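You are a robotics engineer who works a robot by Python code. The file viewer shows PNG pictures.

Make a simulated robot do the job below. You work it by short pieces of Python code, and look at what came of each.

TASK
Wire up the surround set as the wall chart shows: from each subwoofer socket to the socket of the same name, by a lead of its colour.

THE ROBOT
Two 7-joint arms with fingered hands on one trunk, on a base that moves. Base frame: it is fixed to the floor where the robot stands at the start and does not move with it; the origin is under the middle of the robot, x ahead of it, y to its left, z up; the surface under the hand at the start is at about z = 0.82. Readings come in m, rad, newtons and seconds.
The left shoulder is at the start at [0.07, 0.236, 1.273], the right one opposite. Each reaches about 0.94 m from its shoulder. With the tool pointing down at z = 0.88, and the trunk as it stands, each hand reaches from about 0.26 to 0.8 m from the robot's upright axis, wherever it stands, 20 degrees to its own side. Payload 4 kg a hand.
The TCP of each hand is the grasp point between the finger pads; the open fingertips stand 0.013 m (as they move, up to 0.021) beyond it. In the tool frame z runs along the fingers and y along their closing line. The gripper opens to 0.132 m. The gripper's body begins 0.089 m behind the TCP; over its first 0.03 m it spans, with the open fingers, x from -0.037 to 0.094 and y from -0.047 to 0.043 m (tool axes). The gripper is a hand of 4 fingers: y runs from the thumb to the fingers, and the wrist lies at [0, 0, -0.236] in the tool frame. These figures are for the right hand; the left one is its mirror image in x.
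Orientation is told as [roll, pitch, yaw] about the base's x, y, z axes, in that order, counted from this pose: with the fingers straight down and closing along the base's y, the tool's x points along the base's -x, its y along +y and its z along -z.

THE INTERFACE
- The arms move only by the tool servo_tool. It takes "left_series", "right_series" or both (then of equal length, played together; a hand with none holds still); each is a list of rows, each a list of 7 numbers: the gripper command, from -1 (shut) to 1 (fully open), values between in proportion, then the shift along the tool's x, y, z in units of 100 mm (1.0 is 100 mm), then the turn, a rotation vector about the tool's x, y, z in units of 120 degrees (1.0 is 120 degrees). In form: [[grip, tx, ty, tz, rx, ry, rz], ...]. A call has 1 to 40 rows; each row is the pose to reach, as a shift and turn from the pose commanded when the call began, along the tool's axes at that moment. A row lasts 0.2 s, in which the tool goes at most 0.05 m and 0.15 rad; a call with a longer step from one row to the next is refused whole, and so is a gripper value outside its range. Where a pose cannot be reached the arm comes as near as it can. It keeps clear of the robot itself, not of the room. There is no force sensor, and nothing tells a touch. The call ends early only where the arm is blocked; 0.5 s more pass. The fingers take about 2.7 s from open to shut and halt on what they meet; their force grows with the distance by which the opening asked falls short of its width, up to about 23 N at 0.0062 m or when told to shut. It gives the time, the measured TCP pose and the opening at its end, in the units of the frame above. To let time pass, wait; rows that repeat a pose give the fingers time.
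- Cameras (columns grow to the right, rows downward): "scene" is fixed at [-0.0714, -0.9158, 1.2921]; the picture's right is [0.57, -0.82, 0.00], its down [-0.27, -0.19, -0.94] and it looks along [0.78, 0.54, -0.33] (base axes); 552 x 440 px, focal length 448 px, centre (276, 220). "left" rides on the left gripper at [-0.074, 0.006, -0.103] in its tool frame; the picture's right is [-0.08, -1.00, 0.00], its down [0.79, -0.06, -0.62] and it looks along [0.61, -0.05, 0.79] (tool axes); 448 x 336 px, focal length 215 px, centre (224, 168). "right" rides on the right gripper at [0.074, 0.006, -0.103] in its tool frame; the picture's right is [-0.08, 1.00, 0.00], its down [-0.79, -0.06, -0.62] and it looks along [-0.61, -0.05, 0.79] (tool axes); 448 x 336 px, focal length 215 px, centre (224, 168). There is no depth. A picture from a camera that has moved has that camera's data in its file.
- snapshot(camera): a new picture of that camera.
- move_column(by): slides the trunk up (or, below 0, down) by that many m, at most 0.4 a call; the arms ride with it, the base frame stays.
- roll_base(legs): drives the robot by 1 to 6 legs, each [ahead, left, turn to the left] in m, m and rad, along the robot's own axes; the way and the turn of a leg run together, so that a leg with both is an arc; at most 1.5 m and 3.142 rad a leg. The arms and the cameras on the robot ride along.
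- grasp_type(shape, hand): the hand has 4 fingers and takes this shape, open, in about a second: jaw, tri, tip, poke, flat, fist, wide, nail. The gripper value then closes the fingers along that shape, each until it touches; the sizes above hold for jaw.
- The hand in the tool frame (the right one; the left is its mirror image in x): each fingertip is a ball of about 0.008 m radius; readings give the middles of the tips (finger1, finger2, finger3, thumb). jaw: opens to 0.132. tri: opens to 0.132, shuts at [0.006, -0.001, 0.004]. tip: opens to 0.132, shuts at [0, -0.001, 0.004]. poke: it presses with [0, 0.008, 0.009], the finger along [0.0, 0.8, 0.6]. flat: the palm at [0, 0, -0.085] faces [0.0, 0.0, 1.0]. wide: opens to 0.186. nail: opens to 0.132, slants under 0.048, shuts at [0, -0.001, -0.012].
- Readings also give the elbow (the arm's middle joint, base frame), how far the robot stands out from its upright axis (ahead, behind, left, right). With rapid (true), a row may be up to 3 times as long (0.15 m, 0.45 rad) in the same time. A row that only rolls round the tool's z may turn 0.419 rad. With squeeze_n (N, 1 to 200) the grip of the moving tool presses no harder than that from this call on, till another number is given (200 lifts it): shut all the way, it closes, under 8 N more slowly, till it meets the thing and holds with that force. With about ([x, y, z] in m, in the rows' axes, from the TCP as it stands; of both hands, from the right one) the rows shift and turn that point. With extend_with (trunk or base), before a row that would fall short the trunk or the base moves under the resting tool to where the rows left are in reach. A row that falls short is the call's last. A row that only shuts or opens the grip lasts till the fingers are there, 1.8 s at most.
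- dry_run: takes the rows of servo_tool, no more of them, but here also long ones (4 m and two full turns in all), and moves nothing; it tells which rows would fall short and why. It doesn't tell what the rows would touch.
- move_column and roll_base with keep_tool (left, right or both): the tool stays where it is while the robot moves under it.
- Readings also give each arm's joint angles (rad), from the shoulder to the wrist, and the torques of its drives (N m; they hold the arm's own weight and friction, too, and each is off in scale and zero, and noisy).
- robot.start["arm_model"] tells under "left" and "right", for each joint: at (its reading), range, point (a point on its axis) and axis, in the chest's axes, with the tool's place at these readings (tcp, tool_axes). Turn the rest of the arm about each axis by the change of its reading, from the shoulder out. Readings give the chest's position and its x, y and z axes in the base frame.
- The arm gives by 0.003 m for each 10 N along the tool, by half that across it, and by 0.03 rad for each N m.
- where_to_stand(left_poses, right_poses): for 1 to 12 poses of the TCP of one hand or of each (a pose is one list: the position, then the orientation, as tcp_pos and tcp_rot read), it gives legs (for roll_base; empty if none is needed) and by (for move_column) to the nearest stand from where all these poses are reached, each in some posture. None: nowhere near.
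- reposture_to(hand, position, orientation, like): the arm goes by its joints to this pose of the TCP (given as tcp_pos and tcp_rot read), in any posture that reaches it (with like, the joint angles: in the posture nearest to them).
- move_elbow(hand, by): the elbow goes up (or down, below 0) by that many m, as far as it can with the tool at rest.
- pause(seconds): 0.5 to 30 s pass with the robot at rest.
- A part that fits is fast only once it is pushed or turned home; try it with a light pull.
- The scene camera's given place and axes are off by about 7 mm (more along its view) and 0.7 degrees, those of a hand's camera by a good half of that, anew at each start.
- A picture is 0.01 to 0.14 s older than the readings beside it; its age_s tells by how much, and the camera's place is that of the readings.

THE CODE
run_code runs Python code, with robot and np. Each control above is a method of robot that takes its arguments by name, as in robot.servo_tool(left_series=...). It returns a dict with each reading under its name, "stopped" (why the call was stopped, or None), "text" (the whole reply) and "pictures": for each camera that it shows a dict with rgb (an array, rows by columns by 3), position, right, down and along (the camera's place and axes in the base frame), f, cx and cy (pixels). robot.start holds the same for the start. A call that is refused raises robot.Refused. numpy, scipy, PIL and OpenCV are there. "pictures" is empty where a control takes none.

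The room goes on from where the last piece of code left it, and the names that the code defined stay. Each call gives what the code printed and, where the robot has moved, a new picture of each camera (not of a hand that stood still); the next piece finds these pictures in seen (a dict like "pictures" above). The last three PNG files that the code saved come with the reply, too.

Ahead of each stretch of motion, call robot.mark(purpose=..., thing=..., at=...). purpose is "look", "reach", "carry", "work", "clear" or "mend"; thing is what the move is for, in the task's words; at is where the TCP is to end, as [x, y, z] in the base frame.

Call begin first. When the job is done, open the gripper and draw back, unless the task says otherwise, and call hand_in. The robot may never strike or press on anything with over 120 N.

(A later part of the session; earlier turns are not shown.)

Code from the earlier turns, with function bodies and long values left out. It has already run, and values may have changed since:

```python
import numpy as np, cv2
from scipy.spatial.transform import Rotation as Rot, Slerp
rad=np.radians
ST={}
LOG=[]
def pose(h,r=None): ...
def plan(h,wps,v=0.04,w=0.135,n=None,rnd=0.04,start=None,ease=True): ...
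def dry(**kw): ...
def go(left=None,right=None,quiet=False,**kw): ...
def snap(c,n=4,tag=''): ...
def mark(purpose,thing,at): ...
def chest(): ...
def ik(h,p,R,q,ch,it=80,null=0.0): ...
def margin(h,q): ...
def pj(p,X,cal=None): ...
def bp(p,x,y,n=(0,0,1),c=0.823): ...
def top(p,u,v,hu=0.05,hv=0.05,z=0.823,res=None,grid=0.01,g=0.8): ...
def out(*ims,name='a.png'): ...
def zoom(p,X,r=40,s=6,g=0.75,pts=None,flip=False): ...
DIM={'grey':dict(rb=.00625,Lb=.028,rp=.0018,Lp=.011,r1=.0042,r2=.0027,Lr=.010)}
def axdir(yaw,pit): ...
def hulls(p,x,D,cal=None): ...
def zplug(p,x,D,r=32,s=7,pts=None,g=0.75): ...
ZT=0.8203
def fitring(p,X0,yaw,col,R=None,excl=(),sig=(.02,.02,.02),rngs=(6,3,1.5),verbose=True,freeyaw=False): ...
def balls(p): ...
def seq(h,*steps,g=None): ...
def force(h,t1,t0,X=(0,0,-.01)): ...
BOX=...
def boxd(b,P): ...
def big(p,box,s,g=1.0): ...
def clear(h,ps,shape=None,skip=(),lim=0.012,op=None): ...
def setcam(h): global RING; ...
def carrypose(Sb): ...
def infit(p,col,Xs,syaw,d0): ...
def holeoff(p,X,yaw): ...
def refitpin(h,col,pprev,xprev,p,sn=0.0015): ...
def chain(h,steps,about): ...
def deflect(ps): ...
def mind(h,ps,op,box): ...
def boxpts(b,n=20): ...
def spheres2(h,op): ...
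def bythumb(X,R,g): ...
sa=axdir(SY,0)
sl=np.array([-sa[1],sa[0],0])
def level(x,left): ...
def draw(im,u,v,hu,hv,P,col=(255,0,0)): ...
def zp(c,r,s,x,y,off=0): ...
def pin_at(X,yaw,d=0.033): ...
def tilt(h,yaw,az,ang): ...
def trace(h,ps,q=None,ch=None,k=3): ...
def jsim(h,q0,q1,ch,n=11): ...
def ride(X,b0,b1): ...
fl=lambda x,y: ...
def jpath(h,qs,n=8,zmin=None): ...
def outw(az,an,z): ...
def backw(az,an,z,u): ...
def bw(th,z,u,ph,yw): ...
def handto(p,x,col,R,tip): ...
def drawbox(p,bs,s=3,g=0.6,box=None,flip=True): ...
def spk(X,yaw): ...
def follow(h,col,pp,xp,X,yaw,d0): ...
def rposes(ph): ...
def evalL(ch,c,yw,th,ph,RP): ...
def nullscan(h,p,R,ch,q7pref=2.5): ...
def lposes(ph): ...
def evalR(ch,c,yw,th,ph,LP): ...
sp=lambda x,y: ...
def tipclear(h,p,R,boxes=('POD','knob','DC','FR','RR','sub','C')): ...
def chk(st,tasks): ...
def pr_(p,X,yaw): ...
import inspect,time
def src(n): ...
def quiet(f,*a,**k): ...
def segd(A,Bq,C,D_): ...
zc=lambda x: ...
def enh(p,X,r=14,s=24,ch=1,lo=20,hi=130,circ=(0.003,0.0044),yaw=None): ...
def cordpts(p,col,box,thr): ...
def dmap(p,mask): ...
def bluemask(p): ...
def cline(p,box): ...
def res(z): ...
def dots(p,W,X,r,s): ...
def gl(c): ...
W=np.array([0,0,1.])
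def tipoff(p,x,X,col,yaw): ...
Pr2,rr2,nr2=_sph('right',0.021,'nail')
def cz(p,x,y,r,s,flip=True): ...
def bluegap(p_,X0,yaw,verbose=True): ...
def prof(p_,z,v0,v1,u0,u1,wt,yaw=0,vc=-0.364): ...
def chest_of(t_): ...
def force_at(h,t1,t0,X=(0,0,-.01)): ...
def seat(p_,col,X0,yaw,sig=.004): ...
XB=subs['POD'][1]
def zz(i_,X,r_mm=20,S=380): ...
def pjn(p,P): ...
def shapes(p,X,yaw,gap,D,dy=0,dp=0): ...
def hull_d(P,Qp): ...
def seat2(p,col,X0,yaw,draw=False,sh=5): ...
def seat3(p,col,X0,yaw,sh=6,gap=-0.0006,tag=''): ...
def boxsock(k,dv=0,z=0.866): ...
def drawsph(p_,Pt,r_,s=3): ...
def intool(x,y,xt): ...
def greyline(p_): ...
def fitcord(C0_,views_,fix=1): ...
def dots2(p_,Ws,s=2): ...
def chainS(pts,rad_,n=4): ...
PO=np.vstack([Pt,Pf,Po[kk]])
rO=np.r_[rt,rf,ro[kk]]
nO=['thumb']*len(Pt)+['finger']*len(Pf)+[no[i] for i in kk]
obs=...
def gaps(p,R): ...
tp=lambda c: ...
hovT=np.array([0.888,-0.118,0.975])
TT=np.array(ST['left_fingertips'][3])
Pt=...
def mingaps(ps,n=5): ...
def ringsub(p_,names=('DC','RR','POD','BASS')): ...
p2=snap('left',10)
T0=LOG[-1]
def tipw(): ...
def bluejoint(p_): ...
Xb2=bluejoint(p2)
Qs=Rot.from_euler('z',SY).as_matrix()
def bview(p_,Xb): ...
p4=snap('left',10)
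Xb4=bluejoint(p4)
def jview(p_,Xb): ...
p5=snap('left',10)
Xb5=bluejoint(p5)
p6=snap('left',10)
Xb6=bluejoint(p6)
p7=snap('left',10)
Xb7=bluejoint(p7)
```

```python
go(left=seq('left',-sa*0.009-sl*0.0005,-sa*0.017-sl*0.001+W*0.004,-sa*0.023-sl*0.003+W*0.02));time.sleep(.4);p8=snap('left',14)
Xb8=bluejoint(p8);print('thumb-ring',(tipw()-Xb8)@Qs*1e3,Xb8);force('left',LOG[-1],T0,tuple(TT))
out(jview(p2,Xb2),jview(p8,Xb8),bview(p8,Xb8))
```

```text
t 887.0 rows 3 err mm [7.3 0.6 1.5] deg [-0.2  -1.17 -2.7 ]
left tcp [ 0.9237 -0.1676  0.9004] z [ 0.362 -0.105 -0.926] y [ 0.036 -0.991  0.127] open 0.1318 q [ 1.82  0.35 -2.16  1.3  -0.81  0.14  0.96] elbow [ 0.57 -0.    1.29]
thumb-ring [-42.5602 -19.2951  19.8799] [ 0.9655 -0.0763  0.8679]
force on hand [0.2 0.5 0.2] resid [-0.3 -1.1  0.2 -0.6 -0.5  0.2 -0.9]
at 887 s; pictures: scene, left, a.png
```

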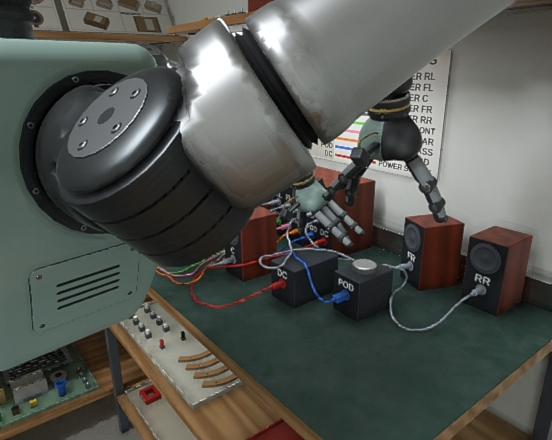

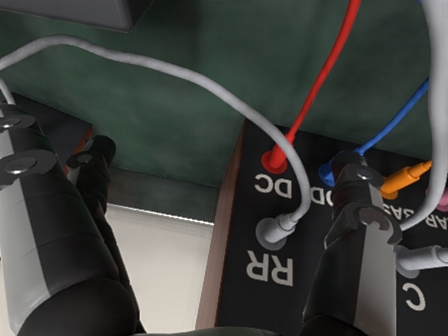

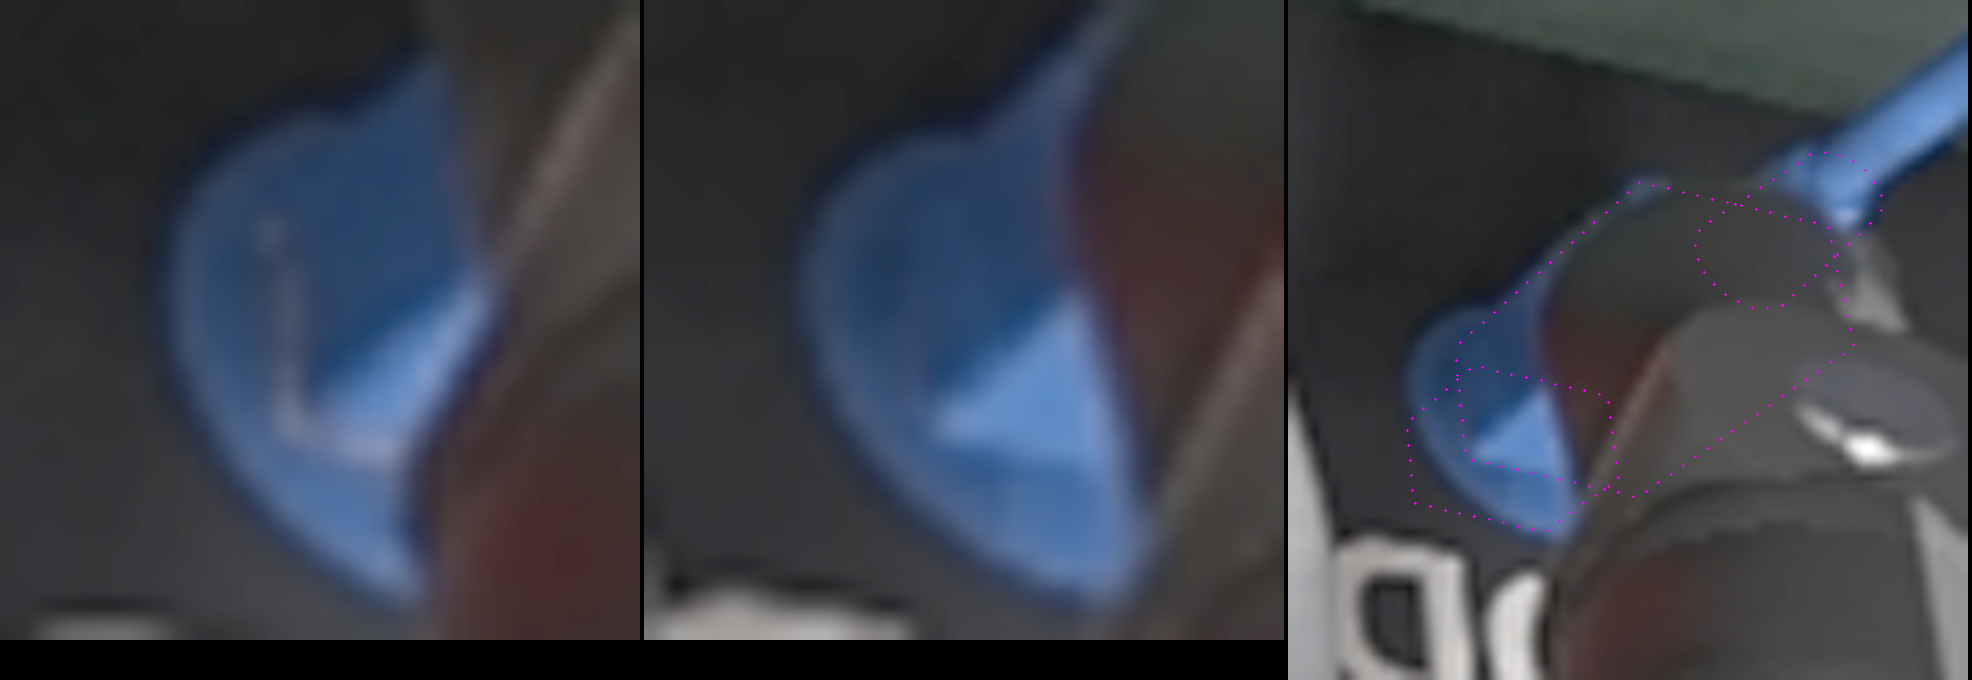

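```python
PY=rad(-3);pa_=axdir(PY,0);pl_=np.array([-pa_[1],pa_[0],0]);XP=np.array([0.797,-0.3635,0.866])
cP=XP-pa_*0.0345-pl_*0.013+W*0.001
LPs=[tp(cP+[-0.012,-0.003,0.002])[:2],tp(cP+pa_*0.008)[:2],tp(cP+[-0.02,-0.006,0.06])[:2]];WL=np.vstack([a_+PO@Q_.T for a_,Q_ in LPs]);rL=np.tile(rO,3);mingaps(LPs)
BOX['POD']=(0.8462,-0.366,0.097,0.068,0.084,-3);KC=np.array([0.8462,-0.366])
def knobd(P): q=np.c_[np.linalg.norm(P[:,:2]-KC,axis=1)-0.0255,P[:,2]-0.9225];return np.linalg.norm(np.maximum(q,0),axis=1)+np.minimum(q.max(1),0)
POr=PO*[-1,1,1];TTr=np.array(ST['right_fingertips'][3]);print(TTr)
cH=np.r_[KC,0.9043]+pa_*0.037-pl_*0.021;print(cH)
oth=[b for k_,b in BOX.items() if k_ not in('POD','knob')];cands=[];chh=chest();qR0=np.array(ST['right_joint angles'])
qLi=ik('left',*LPs[1],np.array(ST['left_joint angles']),chh,it=80,null=0.3);print('left',qLi[1],margin('left',qLi[0]));qLi=qLi[2]
for yw in range(-75,91,15):
  for az in range(0,360,30):
    for ang in (10,20,30,40):
      R_=tilt('right',yw,az,ang)
      for cn,Pm,rm,ci in (('thumb',POr,rO,len(Pt)-1),('spareA',Pr2,rr2,49)):
        p_=cH+W*rm[ci]-R_@Pm[ci];Pw=p_+Pm@R_.T;dF=boxd(BOX['POD'],Pw)-rm
        if dF.min()<-0.001: continue
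        far=np.linalg.norm(Pw-Pw[ci],axis=1)>0.022;dF2=dF[far].min();dk=(knobd(Pw)-rm).min()
        if dF2<0.006 or dk<0.006: continue
        do=min(min((boxd(b,Pw)-rm).min() for b in oth),min((np.linalg.norm(Pw[:,None]-Q_[None],axis=2).min(1)-rm).min() for n_,Q_,r_ in obs if n_ in('RRcord','FRspk','FRcord')))
        dh=(np.linalg.norm(Pw[:,None]-WL[None],axis=2)-rm[:,None]-rL[None]).min()
        if do<0.02 or dh<0.035: continue
        q,e,pts=ik('right',p_,R_,qR0,chh,it=50,null=0.5)
        if e<1e-3 and margin('right',q)>0.15: cands.append((yw,az,ang,cn,round(do,3),round(dk,4),round(dh,3),round(margin('right',q),2),round(segd(pts[3],pts[5],qLi[3],qLi[5]),2),round(np.degrees(Rot.from_matrix(R_@pose('right')[1].T).magnitude()))))
cands.sort(key=lambda r:-min(r[4],r[5]*5,r[6]/1.5,(r[8]-0.12)/1.5));print(len(cands))
for r_ in cands[:22]: print(*r_)
```

```text
POD-thumb 17, knob-thumb 41, DC-thumb 86, FRspk-thumb 136, RRcord-thumb 144
[ 0.0004 -0.0761  0.004 ]
[ 0.8821 -0.3889  0.9043]
left 6.619176932512755e-05 0.3065243747584774
97
15 120 10 spareA 0.042 0.009 0.069 0.25 0.19 19
30 0 10 spareA 0.041 0.009 0.079 0.22 0.19 16
30 30 20 spareA 0.043 0.009 0.061 0.34 0.2 16
15 90 10 spareA 0.051 0.009 0.06 0.26 0.21 15
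30 0 20 spareA 0.048 0.009 0.063 0.27 0.18 17
30 330 10 spareA 0.041 0.009 0.082 0.16 0.18 18
30 30 10 spareA 0.039 0.009 0.078 0.25 0.2 15
30 60 20 spareA 0.038 0.009 0.066 0.37 0.22 19
-30 90 30 thumb 0.059 0.0075 0.101 0.4 0.19 57
-30 90 40 thumb 0.063 0.0075 0.09 0.48 0.21 62
-15 90 30 thumb 0.078 0.0075 0.077 0.42 0.19 45
-15 90 40 thumb 0.078 0.0075 0.063 0.5 0.2 52
0 120 40 thumb 0.06 0.0075 0.081 0.33 0.18 50
0 150 10 spareA 0.057 0.009 0.056 0.2 0.2 27
15 120 40 thumb 0.073 0.0075 0.055 0.47 0.19 46
30 60 30 spareA 0.038 0.009 0.055 0.49 0.23 26
15 60 10 spareA 0.059 0.009 0.054 0.28 0.21 10
15 330 10 spareA 0.058 0.009 0.054 0.19 0.19 10
30 60 10 spareA 0.035 0.009 0.08 0.26 0.2 17
15 0 10 spareA 0.06 0.009 0.052 0.23 0.19 5
15 120 30 thumb 0.066 0.0075 0.052 0.39 0.18 36
15 30 10 spareA 0.06 0.009 0.051 0.27 0.2 5
at 887 s; pictures: none, as the robot has not moved
```

```python
cH=np.r_[KC,0.9043]+pa_*0.0385-pl_*0.0225
RH=tilt('right',-15,90,30);tr=lambda c,R=None:(np.array(c,float)-(RH if R is None else R)@TTr,RH if R is None else R,1.0)
def hho(L,Rr,qs=True):
    b=(9,);qa=np.array(ST['left_joint angles']);qb=np.array(ST['right_joint angles']);fa_=9;ch=chest()
    for i,(a,c) in enumerate(zip(L,Rr)):
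        d=np.linalg.norm((a[0]+PO@a[1].T)[:,None]-(c[0]+POr@c[1].T)[None],axis=2)-rO[:,None]-rO[None];k=np.unravel_index(d.argmin(),d.shape)
        if d[k]<b[0]: b=(d[k],i,nO[k[0]],nO[k[1]])
        qa,e,pa=ik('left',a[0],a[1],qa,ch,it=20,null=0.3);qb,e,pb=ik('right',c[0],c[1],qb,ch,it=20,null=0.3)
        fa_=min(fa_,segd(pa[3],pa[5],pb[3],pb[5]),segd(pa[5],a[0],pb[3],pb[5]),segd(pa[3],pa[5],pb[5],c[0]))
    print('hands %.3f at %d %s-%s'%b,'arm axes %.3f'%fa_);return min(b[0],fa_-0.11)
def gapsR(ps):
    o={}
    for p,R,*g in ps:
        Pw=p+POr@R.T
        for k,b in BOX.items():
            d=(knobd(Pw) if k=='knob' else boxd(b,Pw))-rO;o[k+'-'+nO[d.argmin()]]=min(o.get(k+'-'+nO[d.argmin()],1),d.min())
    print(', '.join('%s %.0f'%(k,v*1e3) for k,v in sorted(o.items(),key=lambda kv:kv[1])[:5]));return min(o.values())
L1=plan('left',[tp((0.909,-0.104,0.925)),tp(hovT),tp((0.80,-0.15,1.01)),tp((0.73,-0.22,0.99))],v=0.03,rnd=0.03)
R1=plan('right',[tr((0.90,-0.56,1.05),tilt('right',-5,60,22))],n=len(L1))
L2=plan('left',[tp((0.735,-0.375,0.955)),tp(cP+[-0.016,-0.004,0.03])],v=0.03,rnd=0.04,start=L1[-1][:2])
R2=plan('right',[tr(cH+[0.004,-0.02,0.075]),tr(cH+W*0.028)],start=R1[-1][:2],n=len(L2),rnd=0.04)
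print(len(L1),len(R1),len(L2),len(R2))
L=plan('left',[tp((0.909,-0.104,0.925)),tp(hovT),tp((0.80,-0.15,1.01)),tp((0.73,-0.22,0.99)),tp((0.735,-0.375,0.955)),tp(cP+[-0.016,-0.004,0.03])],v=0.032,rnd=0.035)
Rr=plan('right',[tr((0.80,-0.575,1.07),tilt('right',8,30,16)),tr((0.91,-0.56,1.05),tilt('right',-5,60,22)),tr(cH+[0.01,-0.03,0.085]),tr(cH+W*0.028)],n=len(L),rnd=0.04)
print(len(L),len(Rr));hho(L,Rr);mingaps(L);gapsR(Rr);clear('right',Rr,lim=0.03,skip=('POD','knob'));trace('left',L);trace('right',Rr);print(dry(left=L,right=Rr)[:30])
```

```text
12 12 9 9
18 18
hands 0.082 at 13 housing-cam arm axes 0.196
RRcord-thumb 8, FRcord-thumb 10, RRneck-thumb 15, FRneck-thumb 20, RR-thumb 23
knob-thumb 12, POD-thumb 18, sub-spare 94, FR-palm 98, FR-thumb 98
right 18 rows; near: shelf-wrist 14mm@6
max err 0.0001 min margin 0.31 elbows [[0.57, 0.01, 1.25], [0.55, 0.03, 1.3], [0.53, 0.04, 1.35], [0.55, -0.0, 1.36], [0.58, -0.09, 1.36], [0.59, -0.15, 1.32], [0.6, -0.15, 1.28]] q [ 1.77 -0.08 -1.85  1.63 -1.15 -0.19  1.63]
max err 0.0000 min margin 0.20 elbows [[0.57, -0.77, 1.41], [0.58, -0.79, 1.37], [0.61, -0.77, 1.35], [0.63, -0.73, 1.34], [0.65, -0.68, 1.31], [0.66, -0.66, 1.28], [0.67, -0.66, 1.26]] q [ 1.7   0.37 -1.76  1.1  -1.05  0.48  1.28]
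every row is in reach
left fin
at 887 s; pictures: scene
```

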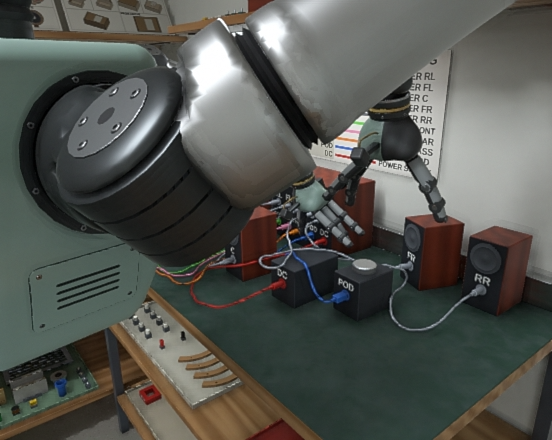

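```python
Rr=plan('right',[tr((0.80,-0.575,1.045),tilt('right',8,30,18)),tr((0.895,-0.555,1.015),tilt('right',-5,60,25)),tr(cH+[0.008,-0.03,0.075]),tr(cH+W*0.028)],n=len(L),rnd=0.04)
if len(Rr)==len(L) and hho(L,Rr)>0.05 and gapsR(Rr)>0.008 and clear('right',Rr,lim=0.04,skip=('POD','knob')) and dry(left=L,right=Rr).startswith('every row'):
    mark('mend','blue plug in the volume pod',tp(cP)[0]);go(left=L,right=Rr)
    time.sleep(.4);p1=snap('left',10);pr=snap('right',10);sA=snap('scene',8)
    P_,R_=pose('right');print('right thumb',P_+R_@TTr,'left thumb',tipw())
    out(big(p1,(0,0,448,336),2),big(pr,(0,0,448,336),2),name='a.png');out(big(sA,(290,200,430,330),7)[::-1,::-1].copy(),name='b.png')
```

```text
hands 0.065 at 6 spare-spare arm axes 0.196
knob-thumb 12, POD-thumb 18, sub-spare 94, FR-palm 98, FR-thumb 99
right 18 rows; near: 
t 891.1 rows 18 err mm [-2.1 -0.8  0.2] deg [ 0.02 -0.21  0.18]
left tcp [ 0.7452 -0.4548  0.9109] z [ 0.366 -0.108 -0.924] y [ 0.037 -0.991  0.13 ] open 0.132 q [ 1.91 -0.12 -1.99  1.68 -1.   -0.11  1.73] elbow [ 0.59 -0.17  1.32]
t 891.1 rows 18 err mm [ 1.  -0.8  1.3] deg [ 0.6  -0.01  0.02]
right tcp [ 0.9045 -0.3297  0.9738] z [-0.     0.509 -0.861] y [0.258 0.832 0.492] open 0.132 q [ 1.78  0.37 -1.92  1.18 -0.89  0.56  1.4 ] elbow [ 0.66 -0.66  1.28]
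right thumb [ 0.8845 -0.3909  0.933 ] left thumb [ 0.7435 -0.3806  0.898 ]
at 891 s; pictures: scene, right, left, a.png, b.png
```

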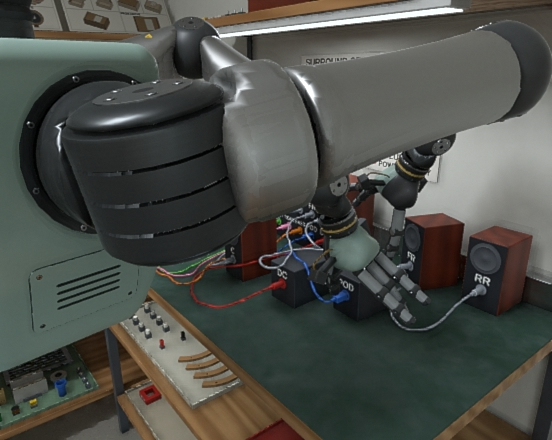

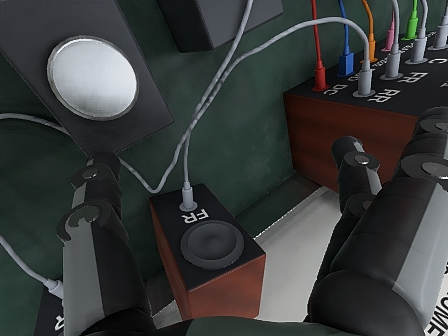

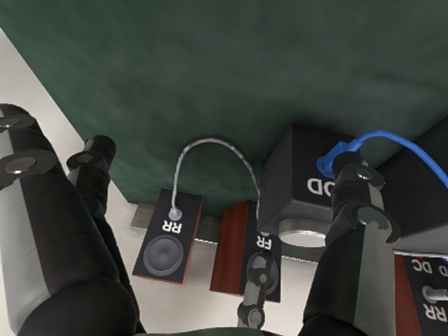

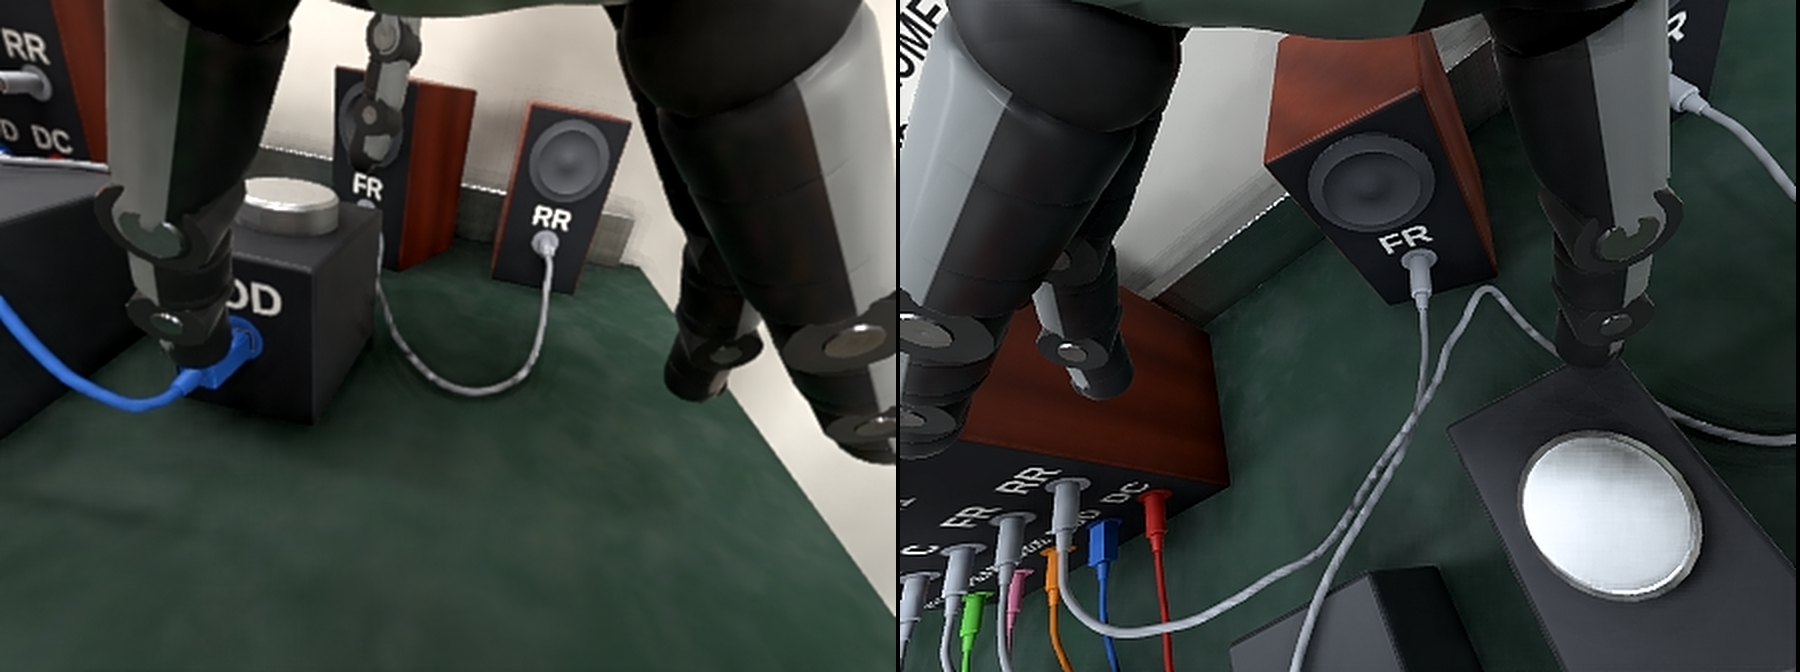

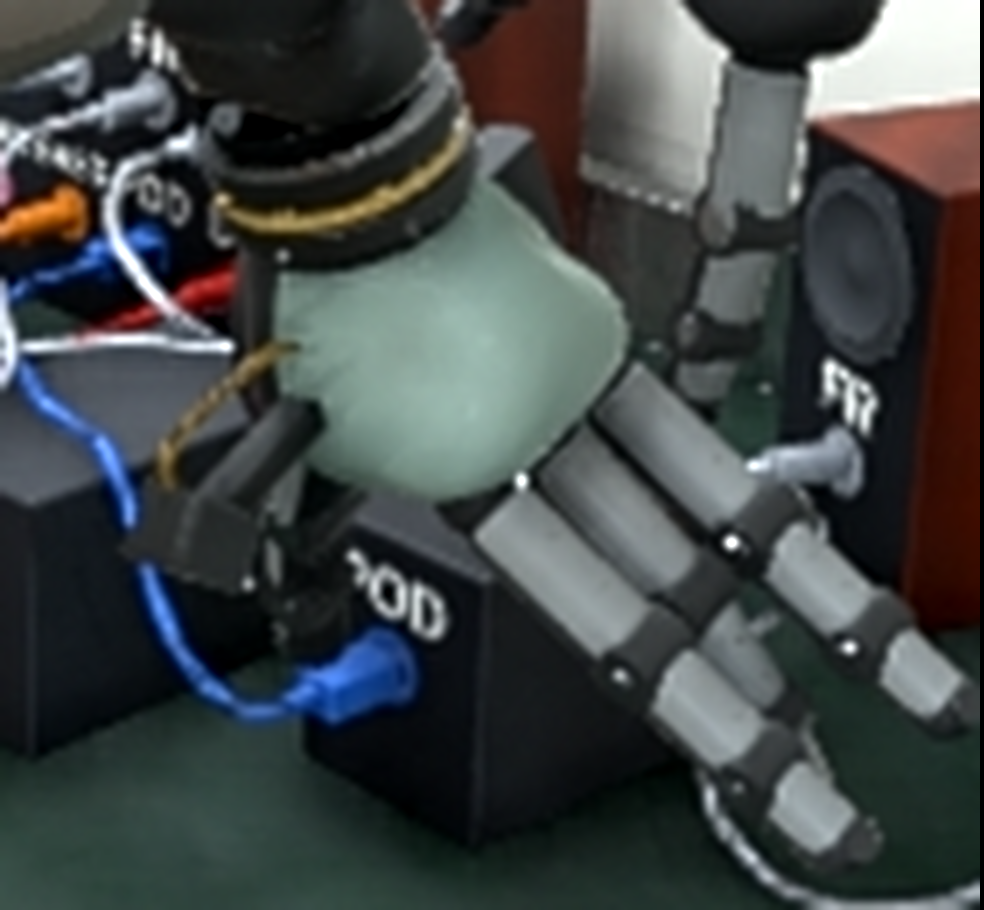

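```python
def rawpt(x,y): return (447.5-(x-900+.5)/2,335.5-(y+.5)/2)
for n_,a_ in (('rear-left',(1449,428)),('right edge',(1665,410)),('right edge2',(1790,567)),('rear edge',(1545,378)),('left edge',(1560,665))): print(n_,bp(pr,*rawpt(*a_),c=0.9043).round(4))
print('knob',bp(pr,*rawpt(1607,512),c=0.9223).round(4))
setcam('left')
def podring(p_,X0,gap=0.002):
    X=X0.copy()
    for rg in ((6,4),(3,2),(1.5,1.5)):
        ex=hulls(p_,np.r_[X-pa_*gap,PY,0,0],DIM['blue'])+balls(p_);X,e=fitring(p_,X,PY,'blue',excl=ex,sig=(.003,.003,.0006),rngs=rg,verbose=False)
    print('ring',X.round(4),len(e));return X
# the pod's front right vertical edge, and its foot
c0=bp(p1,447.5-(311+.5)/2,335.5-(423+.5)/2,c=ZT);c1=bp(p1,447.5-(317+.5)/2,335.5-(265+.5)/2,c=0.9043);print('corner foot',c0.round(4),'top',c1.round(4))
Xp1=podring(p1,XP)
out(top(pr,0.865,-0.37,0.045,0.045,z=0.9043,grid=0.01,res=0.00016),zplug(p1,np.r_[Xp1-pa_*0.002,PY,0,0],DIM['blue'],34,9,g=.6),zoom(pr,XB-sa*0.012,22,12,g=0.7))
```

```text
rear-left [ 0.8942 -0.3361  0.9043]
right edge [ 0.864  -0.4018  0.9043]
right edge2 [ 0.8164 -0.3987  0.9043]
rear edge [ 0.8928 -0.3775  0.9043]
left edge [ 0.8151 -0.3317  0.9043]
knob [ 0.844  -0.3674  0.9223]
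corner foot [ 0.7981 -0.3928  0.8203] top [ 0.8032 -0.3938  0.9043]
ring [ 0.7953 -0.3613  0.8661] 11
at 891 s; pictures: a.png
```

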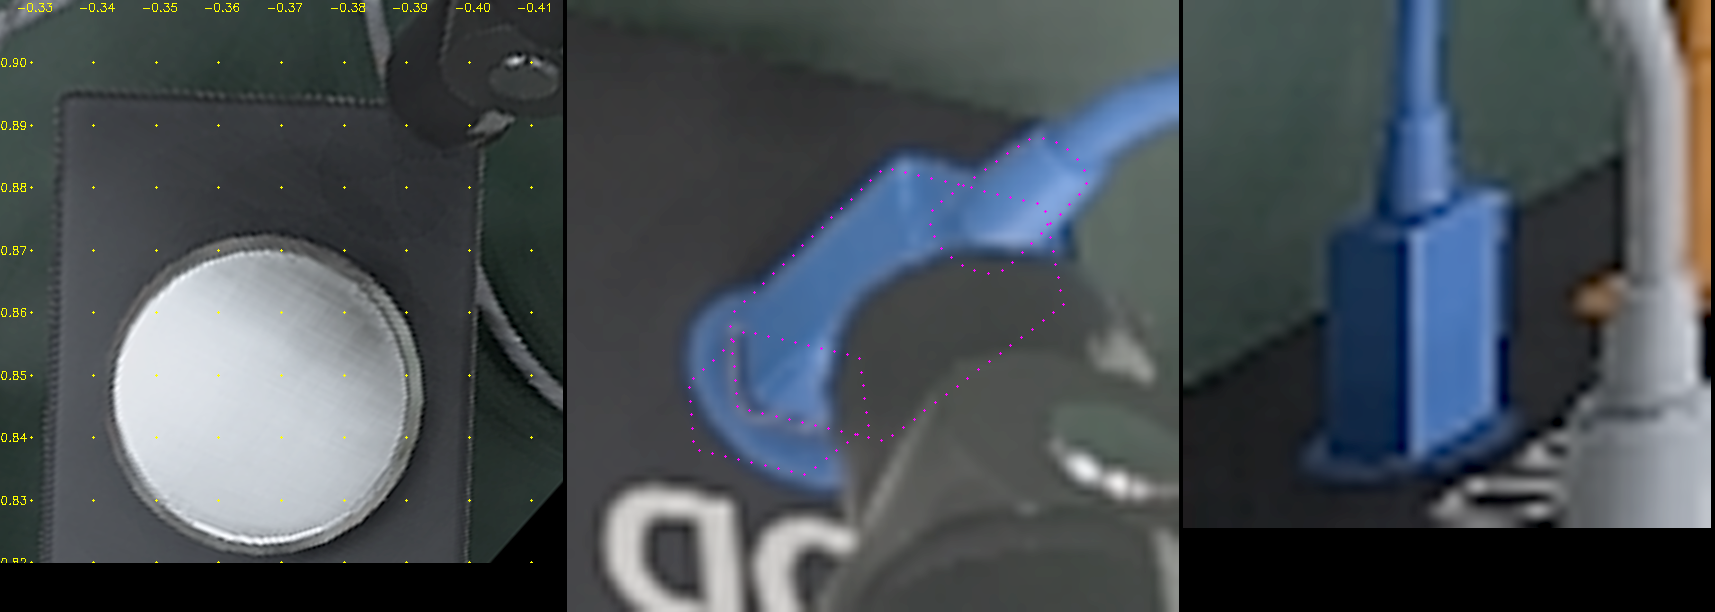

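```python
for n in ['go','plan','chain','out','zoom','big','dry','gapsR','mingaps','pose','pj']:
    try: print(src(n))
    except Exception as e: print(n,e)
pl=snap('left');pr=snap('right');ps=snap('scene')
from PIL import Image
Image.fromarray(pl['rgb']).resize((896,672),Image.BICUBIC).save('a.png')
Image.fromarray(pr['rgb']).resize((896,672),Image.BICUBIC).save('b.png')
Image.fromarray(ps['rgb']).resize((1104,880),Image.BICUBIC).save('c.png')
print(tipw(), pose('right')[0]+pose('right')[1]@TTr)
```

```text
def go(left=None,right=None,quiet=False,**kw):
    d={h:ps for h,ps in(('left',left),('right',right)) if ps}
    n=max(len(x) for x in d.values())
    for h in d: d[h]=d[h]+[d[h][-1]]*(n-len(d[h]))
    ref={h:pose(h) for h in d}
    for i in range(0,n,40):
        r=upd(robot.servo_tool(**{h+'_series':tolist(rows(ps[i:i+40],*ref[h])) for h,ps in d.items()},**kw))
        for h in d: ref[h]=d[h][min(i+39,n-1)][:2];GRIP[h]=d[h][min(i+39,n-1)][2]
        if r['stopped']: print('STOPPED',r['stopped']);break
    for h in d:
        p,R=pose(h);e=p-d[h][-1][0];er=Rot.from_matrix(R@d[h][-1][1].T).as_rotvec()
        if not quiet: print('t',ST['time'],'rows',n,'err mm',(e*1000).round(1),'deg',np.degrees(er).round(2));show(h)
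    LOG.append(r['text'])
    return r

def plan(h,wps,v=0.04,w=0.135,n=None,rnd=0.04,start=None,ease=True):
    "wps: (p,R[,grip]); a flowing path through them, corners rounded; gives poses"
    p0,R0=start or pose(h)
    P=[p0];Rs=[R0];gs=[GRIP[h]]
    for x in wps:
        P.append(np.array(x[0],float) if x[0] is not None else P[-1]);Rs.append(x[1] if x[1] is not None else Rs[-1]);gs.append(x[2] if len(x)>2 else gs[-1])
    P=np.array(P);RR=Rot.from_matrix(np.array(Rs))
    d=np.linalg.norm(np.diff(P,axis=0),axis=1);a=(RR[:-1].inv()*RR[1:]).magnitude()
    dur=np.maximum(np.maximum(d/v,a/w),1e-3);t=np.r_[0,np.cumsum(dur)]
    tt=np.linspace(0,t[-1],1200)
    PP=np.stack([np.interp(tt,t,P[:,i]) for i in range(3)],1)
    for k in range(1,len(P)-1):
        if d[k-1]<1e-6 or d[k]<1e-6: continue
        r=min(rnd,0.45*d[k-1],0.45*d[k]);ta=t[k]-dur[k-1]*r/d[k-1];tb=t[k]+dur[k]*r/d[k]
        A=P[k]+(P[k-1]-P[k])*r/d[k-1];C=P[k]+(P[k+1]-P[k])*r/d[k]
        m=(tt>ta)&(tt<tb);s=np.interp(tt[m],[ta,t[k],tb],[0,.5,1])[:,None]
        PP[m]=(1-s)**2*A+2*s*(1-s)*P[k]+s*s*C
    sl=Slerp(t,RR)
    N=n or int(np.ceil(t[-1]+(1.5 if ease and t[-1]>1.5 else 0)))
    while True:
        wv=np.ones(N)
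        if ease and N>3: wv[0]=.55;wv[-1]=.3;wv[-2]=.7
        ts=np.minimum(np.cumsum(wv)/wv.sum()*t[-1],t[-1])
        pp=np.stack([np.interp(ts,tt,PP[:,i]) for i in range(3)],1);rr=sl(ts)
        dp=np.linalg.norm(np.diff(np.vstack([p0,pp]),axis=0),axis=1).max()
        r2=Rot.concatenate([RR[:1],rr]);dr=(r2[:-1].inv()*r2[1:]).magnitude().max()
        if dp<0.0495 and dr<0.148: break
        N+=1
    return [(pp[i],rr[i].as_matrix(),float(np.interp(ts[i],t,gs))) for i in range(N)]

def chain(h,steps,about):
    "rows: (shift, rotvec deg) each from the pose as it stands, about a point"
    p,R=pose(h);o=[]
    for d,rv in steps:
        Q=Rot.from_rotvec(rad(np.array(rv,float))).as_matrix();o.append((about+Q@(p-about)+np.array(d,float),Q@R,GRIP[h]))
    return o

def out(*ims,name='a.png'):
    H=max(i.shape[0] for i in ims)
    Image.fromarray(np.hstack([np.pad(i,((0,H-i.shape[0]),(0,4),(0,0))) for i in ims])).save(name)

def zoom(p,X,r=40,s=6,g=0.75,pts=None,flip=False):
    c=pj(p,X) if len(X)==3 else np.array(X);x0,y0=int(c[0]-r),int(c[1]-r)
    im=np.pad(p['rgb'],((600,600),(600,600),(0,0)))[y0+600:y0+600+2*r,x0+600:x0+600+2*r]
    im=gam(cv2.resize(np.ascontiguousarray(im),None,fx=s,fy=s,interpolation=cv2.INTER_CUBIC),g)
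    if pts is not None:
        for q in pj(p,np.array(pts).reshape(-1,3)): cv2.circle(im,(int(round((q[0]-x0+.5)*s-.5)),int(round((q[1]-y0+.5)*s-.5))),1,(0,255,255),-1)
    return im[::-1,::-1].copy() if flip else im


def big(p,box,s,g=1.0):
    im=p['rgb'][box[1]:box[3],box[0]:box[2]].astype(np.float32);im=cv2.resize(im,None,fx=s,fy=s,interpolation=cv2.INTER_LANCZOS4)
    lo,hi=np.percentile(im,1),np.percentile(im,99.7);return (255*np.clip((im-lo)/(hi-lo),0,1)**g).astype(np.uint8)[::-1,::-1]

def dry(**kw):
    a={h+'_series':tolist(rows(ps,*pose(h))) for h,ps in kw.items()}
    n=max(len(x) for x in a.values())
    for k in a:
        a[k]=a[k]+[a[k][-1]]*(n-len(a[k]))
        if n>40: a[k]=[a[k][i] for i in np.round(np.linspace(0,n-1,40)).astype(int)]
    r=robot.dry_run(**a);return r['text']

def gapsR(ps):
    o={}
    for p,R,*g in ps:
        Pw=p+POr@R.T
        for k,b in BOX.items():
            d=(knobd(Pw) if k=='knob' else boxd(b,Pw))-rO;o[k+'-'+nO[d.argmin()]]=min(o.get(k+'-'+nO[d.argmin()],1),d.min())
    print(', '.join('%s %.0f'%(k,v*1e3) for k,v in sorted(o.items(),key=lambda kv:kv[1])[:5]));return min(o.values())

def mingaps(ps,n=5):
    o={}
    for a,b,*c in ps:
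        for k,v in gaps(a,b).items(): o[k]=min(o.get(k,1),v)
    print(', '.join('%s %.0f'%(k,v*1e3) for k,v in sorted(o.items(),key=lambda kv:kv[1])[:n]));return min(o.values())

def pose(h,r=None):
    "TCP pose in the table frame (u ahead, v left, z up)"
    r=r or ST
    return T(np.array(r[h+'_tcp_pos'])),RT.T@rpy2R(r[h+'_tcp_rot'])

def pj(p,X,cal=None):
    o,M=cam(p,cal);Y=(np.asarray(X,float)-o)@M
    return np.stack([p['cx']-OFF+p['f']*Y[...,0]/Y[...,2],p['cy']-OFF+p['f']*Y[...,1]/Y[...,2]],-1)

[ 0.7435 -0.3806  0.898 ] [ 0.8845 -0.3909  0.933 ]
at 891 s; pictures: a.png, b.png, c.png
```

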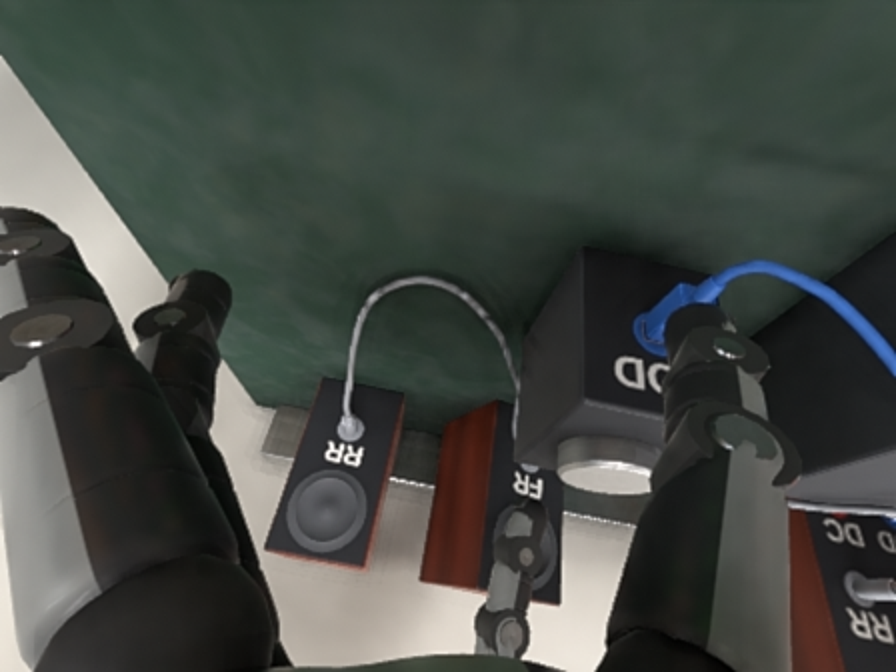

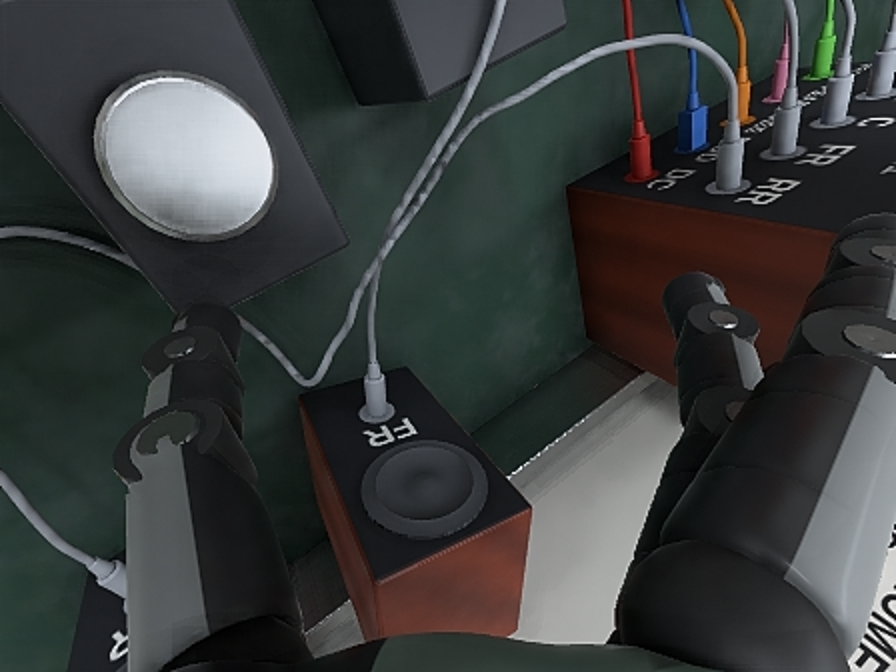

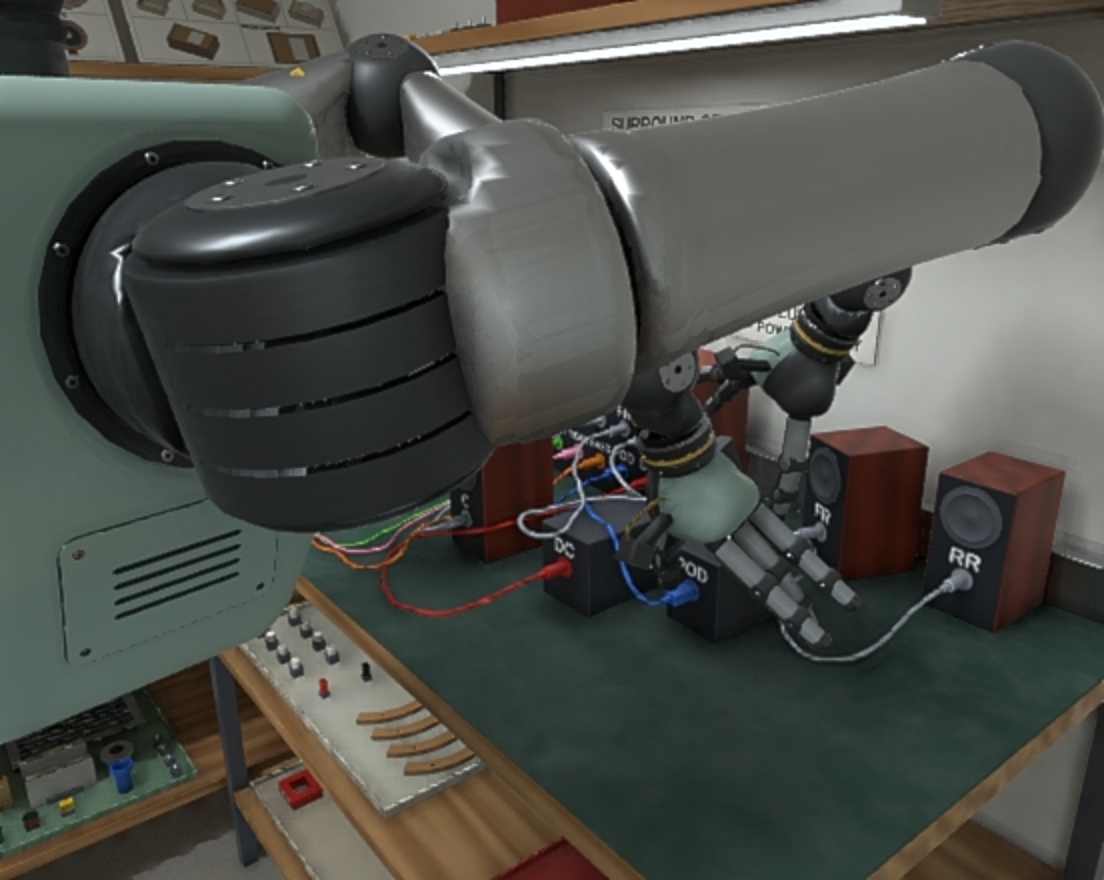

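```python
for x in [(0.882,-0.391,0.9043),(0.893,-0.402,0.9043),(0.844,-0.367,0.9043)]:
    print(pj(pr,np.array(x)))
# pod top corners in right cam
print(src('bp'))
ima=zoom(pr,np.array([0.875,-0.38,0.9043]),70,6,g=0.5,pts=[(0.882,-0.391,0.9043),(0.893,-0.402,0.9043),(0.893,-0.33,0.9043),(0.82,-0.399,0.9043)])
imb=zoom(pl,Xp1-pa_*0.02,35,12,g=0.6,pts=[Xp1,Xp1-pa_*0.0345-pl_*0.013,Xp1-pa_*0.028-pl_*0.011+[0,0,0.005],Xp1-pa_*0.028-pl_*0.011-[0,0,0.005]])
out(ima,imb)
print(Xp1,pa_,pl_,DIM['blue'],TT,TTr)
for px in [(174,121),(89,157),(118,10)]:
    print(bp(pr,np.array(px,float),0.9043))
```

```text
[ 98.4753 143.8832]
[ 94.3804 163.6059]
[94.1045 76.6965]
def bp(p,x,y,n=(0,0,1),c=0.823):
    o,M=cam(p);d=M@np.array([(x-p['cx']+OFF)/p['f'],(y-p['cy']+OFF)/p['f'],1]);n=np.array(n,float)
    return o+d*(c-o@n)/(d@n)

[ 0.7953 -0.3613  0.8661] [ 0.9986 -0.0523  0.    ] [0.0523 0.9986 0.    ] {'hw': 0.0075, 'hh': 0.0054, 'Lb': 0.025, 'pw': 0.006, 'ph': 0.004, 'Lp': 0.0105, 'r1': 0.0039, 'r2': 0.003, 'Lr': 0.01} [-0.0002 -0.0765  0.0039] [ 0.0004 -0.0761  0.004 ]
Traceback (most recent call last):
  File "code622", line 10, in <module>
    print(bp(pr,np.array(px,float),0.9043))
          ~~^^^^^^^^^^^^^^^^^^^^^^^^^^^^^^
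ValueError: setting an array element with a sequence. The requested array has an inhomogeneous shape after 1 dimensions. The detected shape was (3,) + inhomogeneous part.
at 891 s; pictures: a.png
```

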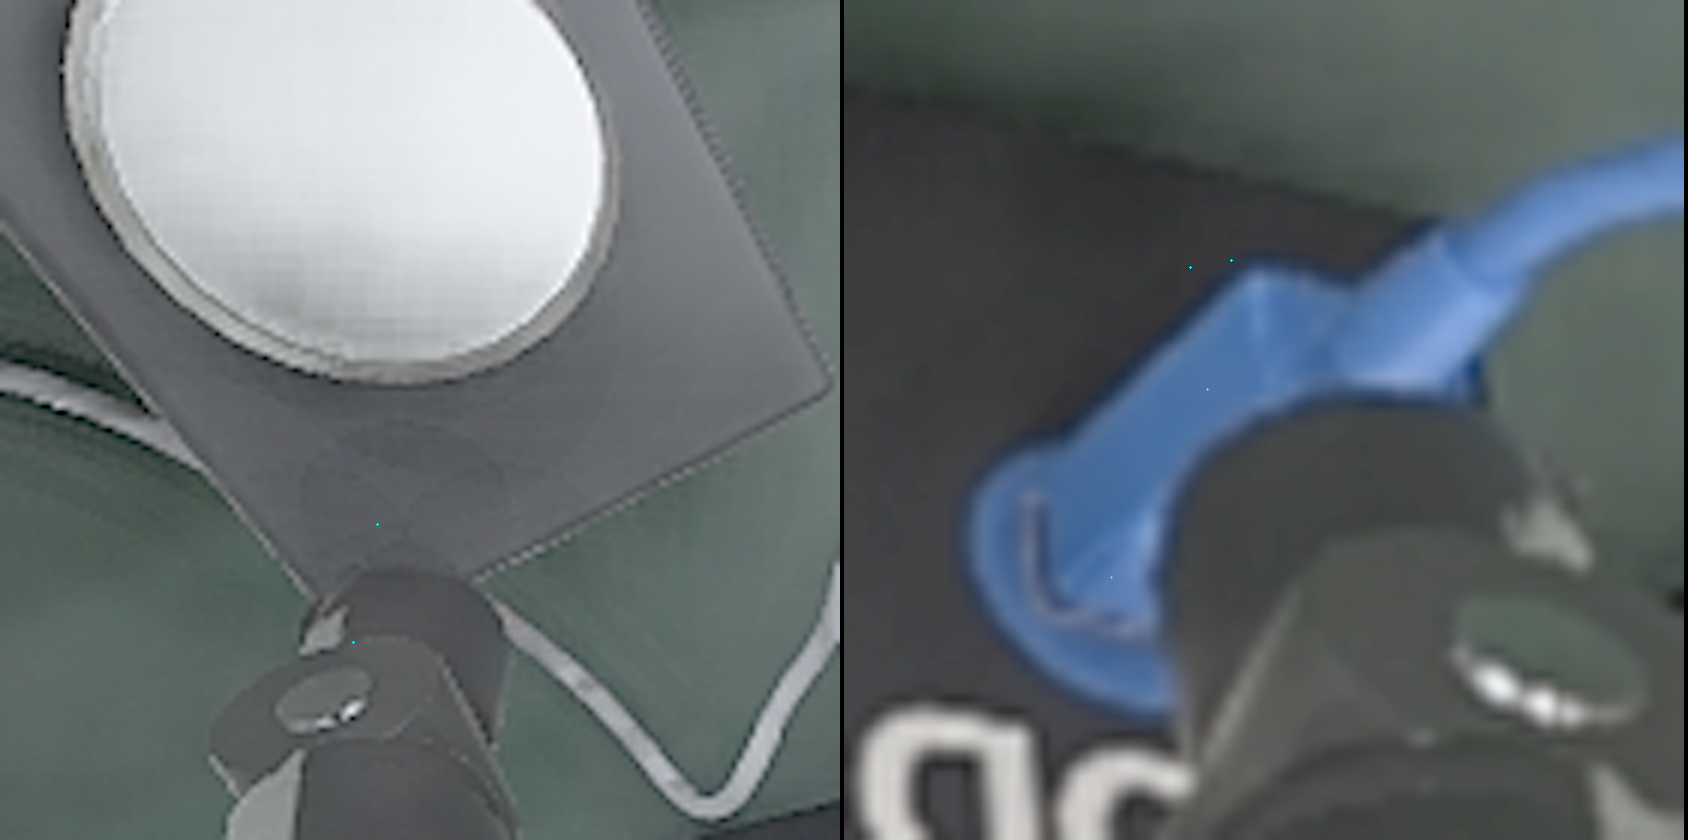

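```python
Cc=Xp1-pa_*0.0345-pl_*0.013+np.array([0,0,0.001])
print(Cc)
L=plan('left',[tp(Cc-pa_*0.011-pl_*0.004+[0,0,0.008]),tp(Cc-pa_*0.010-pl_*0.003)],v=0.012,rnd=0.005)
Rr=plan('right',[tr((0.882,-0.391,0.9150))],v=0.008,n=len(L))
print(len(L),len(Rr));hho(L,Rr);mingaps(L);gapsR(Rr);print(dry(left=L,right=Rr)[:600])
for i in range(4):
    P_,R_=L[-1][:2];print((P_+R_@np.array(ST['left_fingertips'][i])).round(4))
```

```text
[ 0.7602 -0.3725  0.8671]
5 5
hands 0.089 at 4 housing-cam arm axes 0.201
POD-thumb 38, knob-thumb 60, DC-thumb 85, FRspk-thumb 150, RRcord-thumb 160
POD-thumb 1, knob-thumb 9, FR-palm 89, sub-spare 93, DC-finger 95
every row is in reach
left fingertips at the last pose, as now bent (base frame): [[0.539, -0.74, 0.896], [0.572, -0.722, 0.885], [0.581, -0.749, 0.912], [0.611, -0.578, 0.866]]
right fingertips at the last pose, as now bent (base frame): [[0.795, -0.496, 1.018], [0.803, -0.52, 0.986], [0.834, -0.519, 1.011], [0.729, -0.63, 0.915]]
[ 0.7297 -0.5512  0.8958]
[ 0.7562 -0.5243  0.8854]
[ 0.7722 -0.548   0.912 ]
[ 0.75   -0.3762  0.8679]
at 891 s; pictures: scene
```

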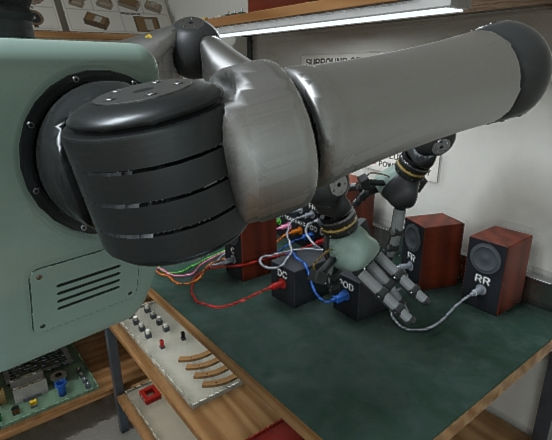

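```python
mark('mend','blue lead plug at the volume pod',L[-1][0])
r=go(left=L,right=Rr)
TR0=LOG[-1];T0=LOG[-1]
print(tipw().round(4),(pose('right')[0]+pose('right')[1]@TTr).round(4))
pl=snap('left');pr=snap('right')
Xp2=podring(pl,Xp1)
out(zoom(pl,Xp2-pa_*0.02,35,12,g=0.6,pts=[Xp2]),zoom(pr,np.array([0.875,-0.38,0.9043]),70,6,g=0.5))
```

```text
t 892.6 rows 5 err mm [ 2.  -0.3 -0.8] deg [-0.33  0.1   0.17]
left tcp [ 0.7535 -0.4506  0.88  ] z [ 0.361 -0.113 -0.926] y [ 0.038 -0.99   0.136] open 0.132 q [ 1.84 -0.12 -2.03  1.64 -0.96 -0.14  1.69] elbow [ 0.59 -0.17  1.3 ]
t 892.6 rows 5 err mm [-1.3  1.8  0.1] deg [-0.3  -0.09  0.19]
right tcp [ 0.9008 -0.3277  0.9553] z [-0.     0.496 -0.869] y [0.255 0.84  0.479] open 0.132 q [ 1.76  0.37 -1.93  1.18 -0.88  0.53  1.4 ] elbow [ 0.66 -0.66  1.28]
[ 0.7517 -0.3765  0.8667] [ 0.8809 -0.3895  0.9154]
ring [ 0.7935 -0.363   0.866 ] 13
at 893 s; pictures: scene, right, left, a.png
```

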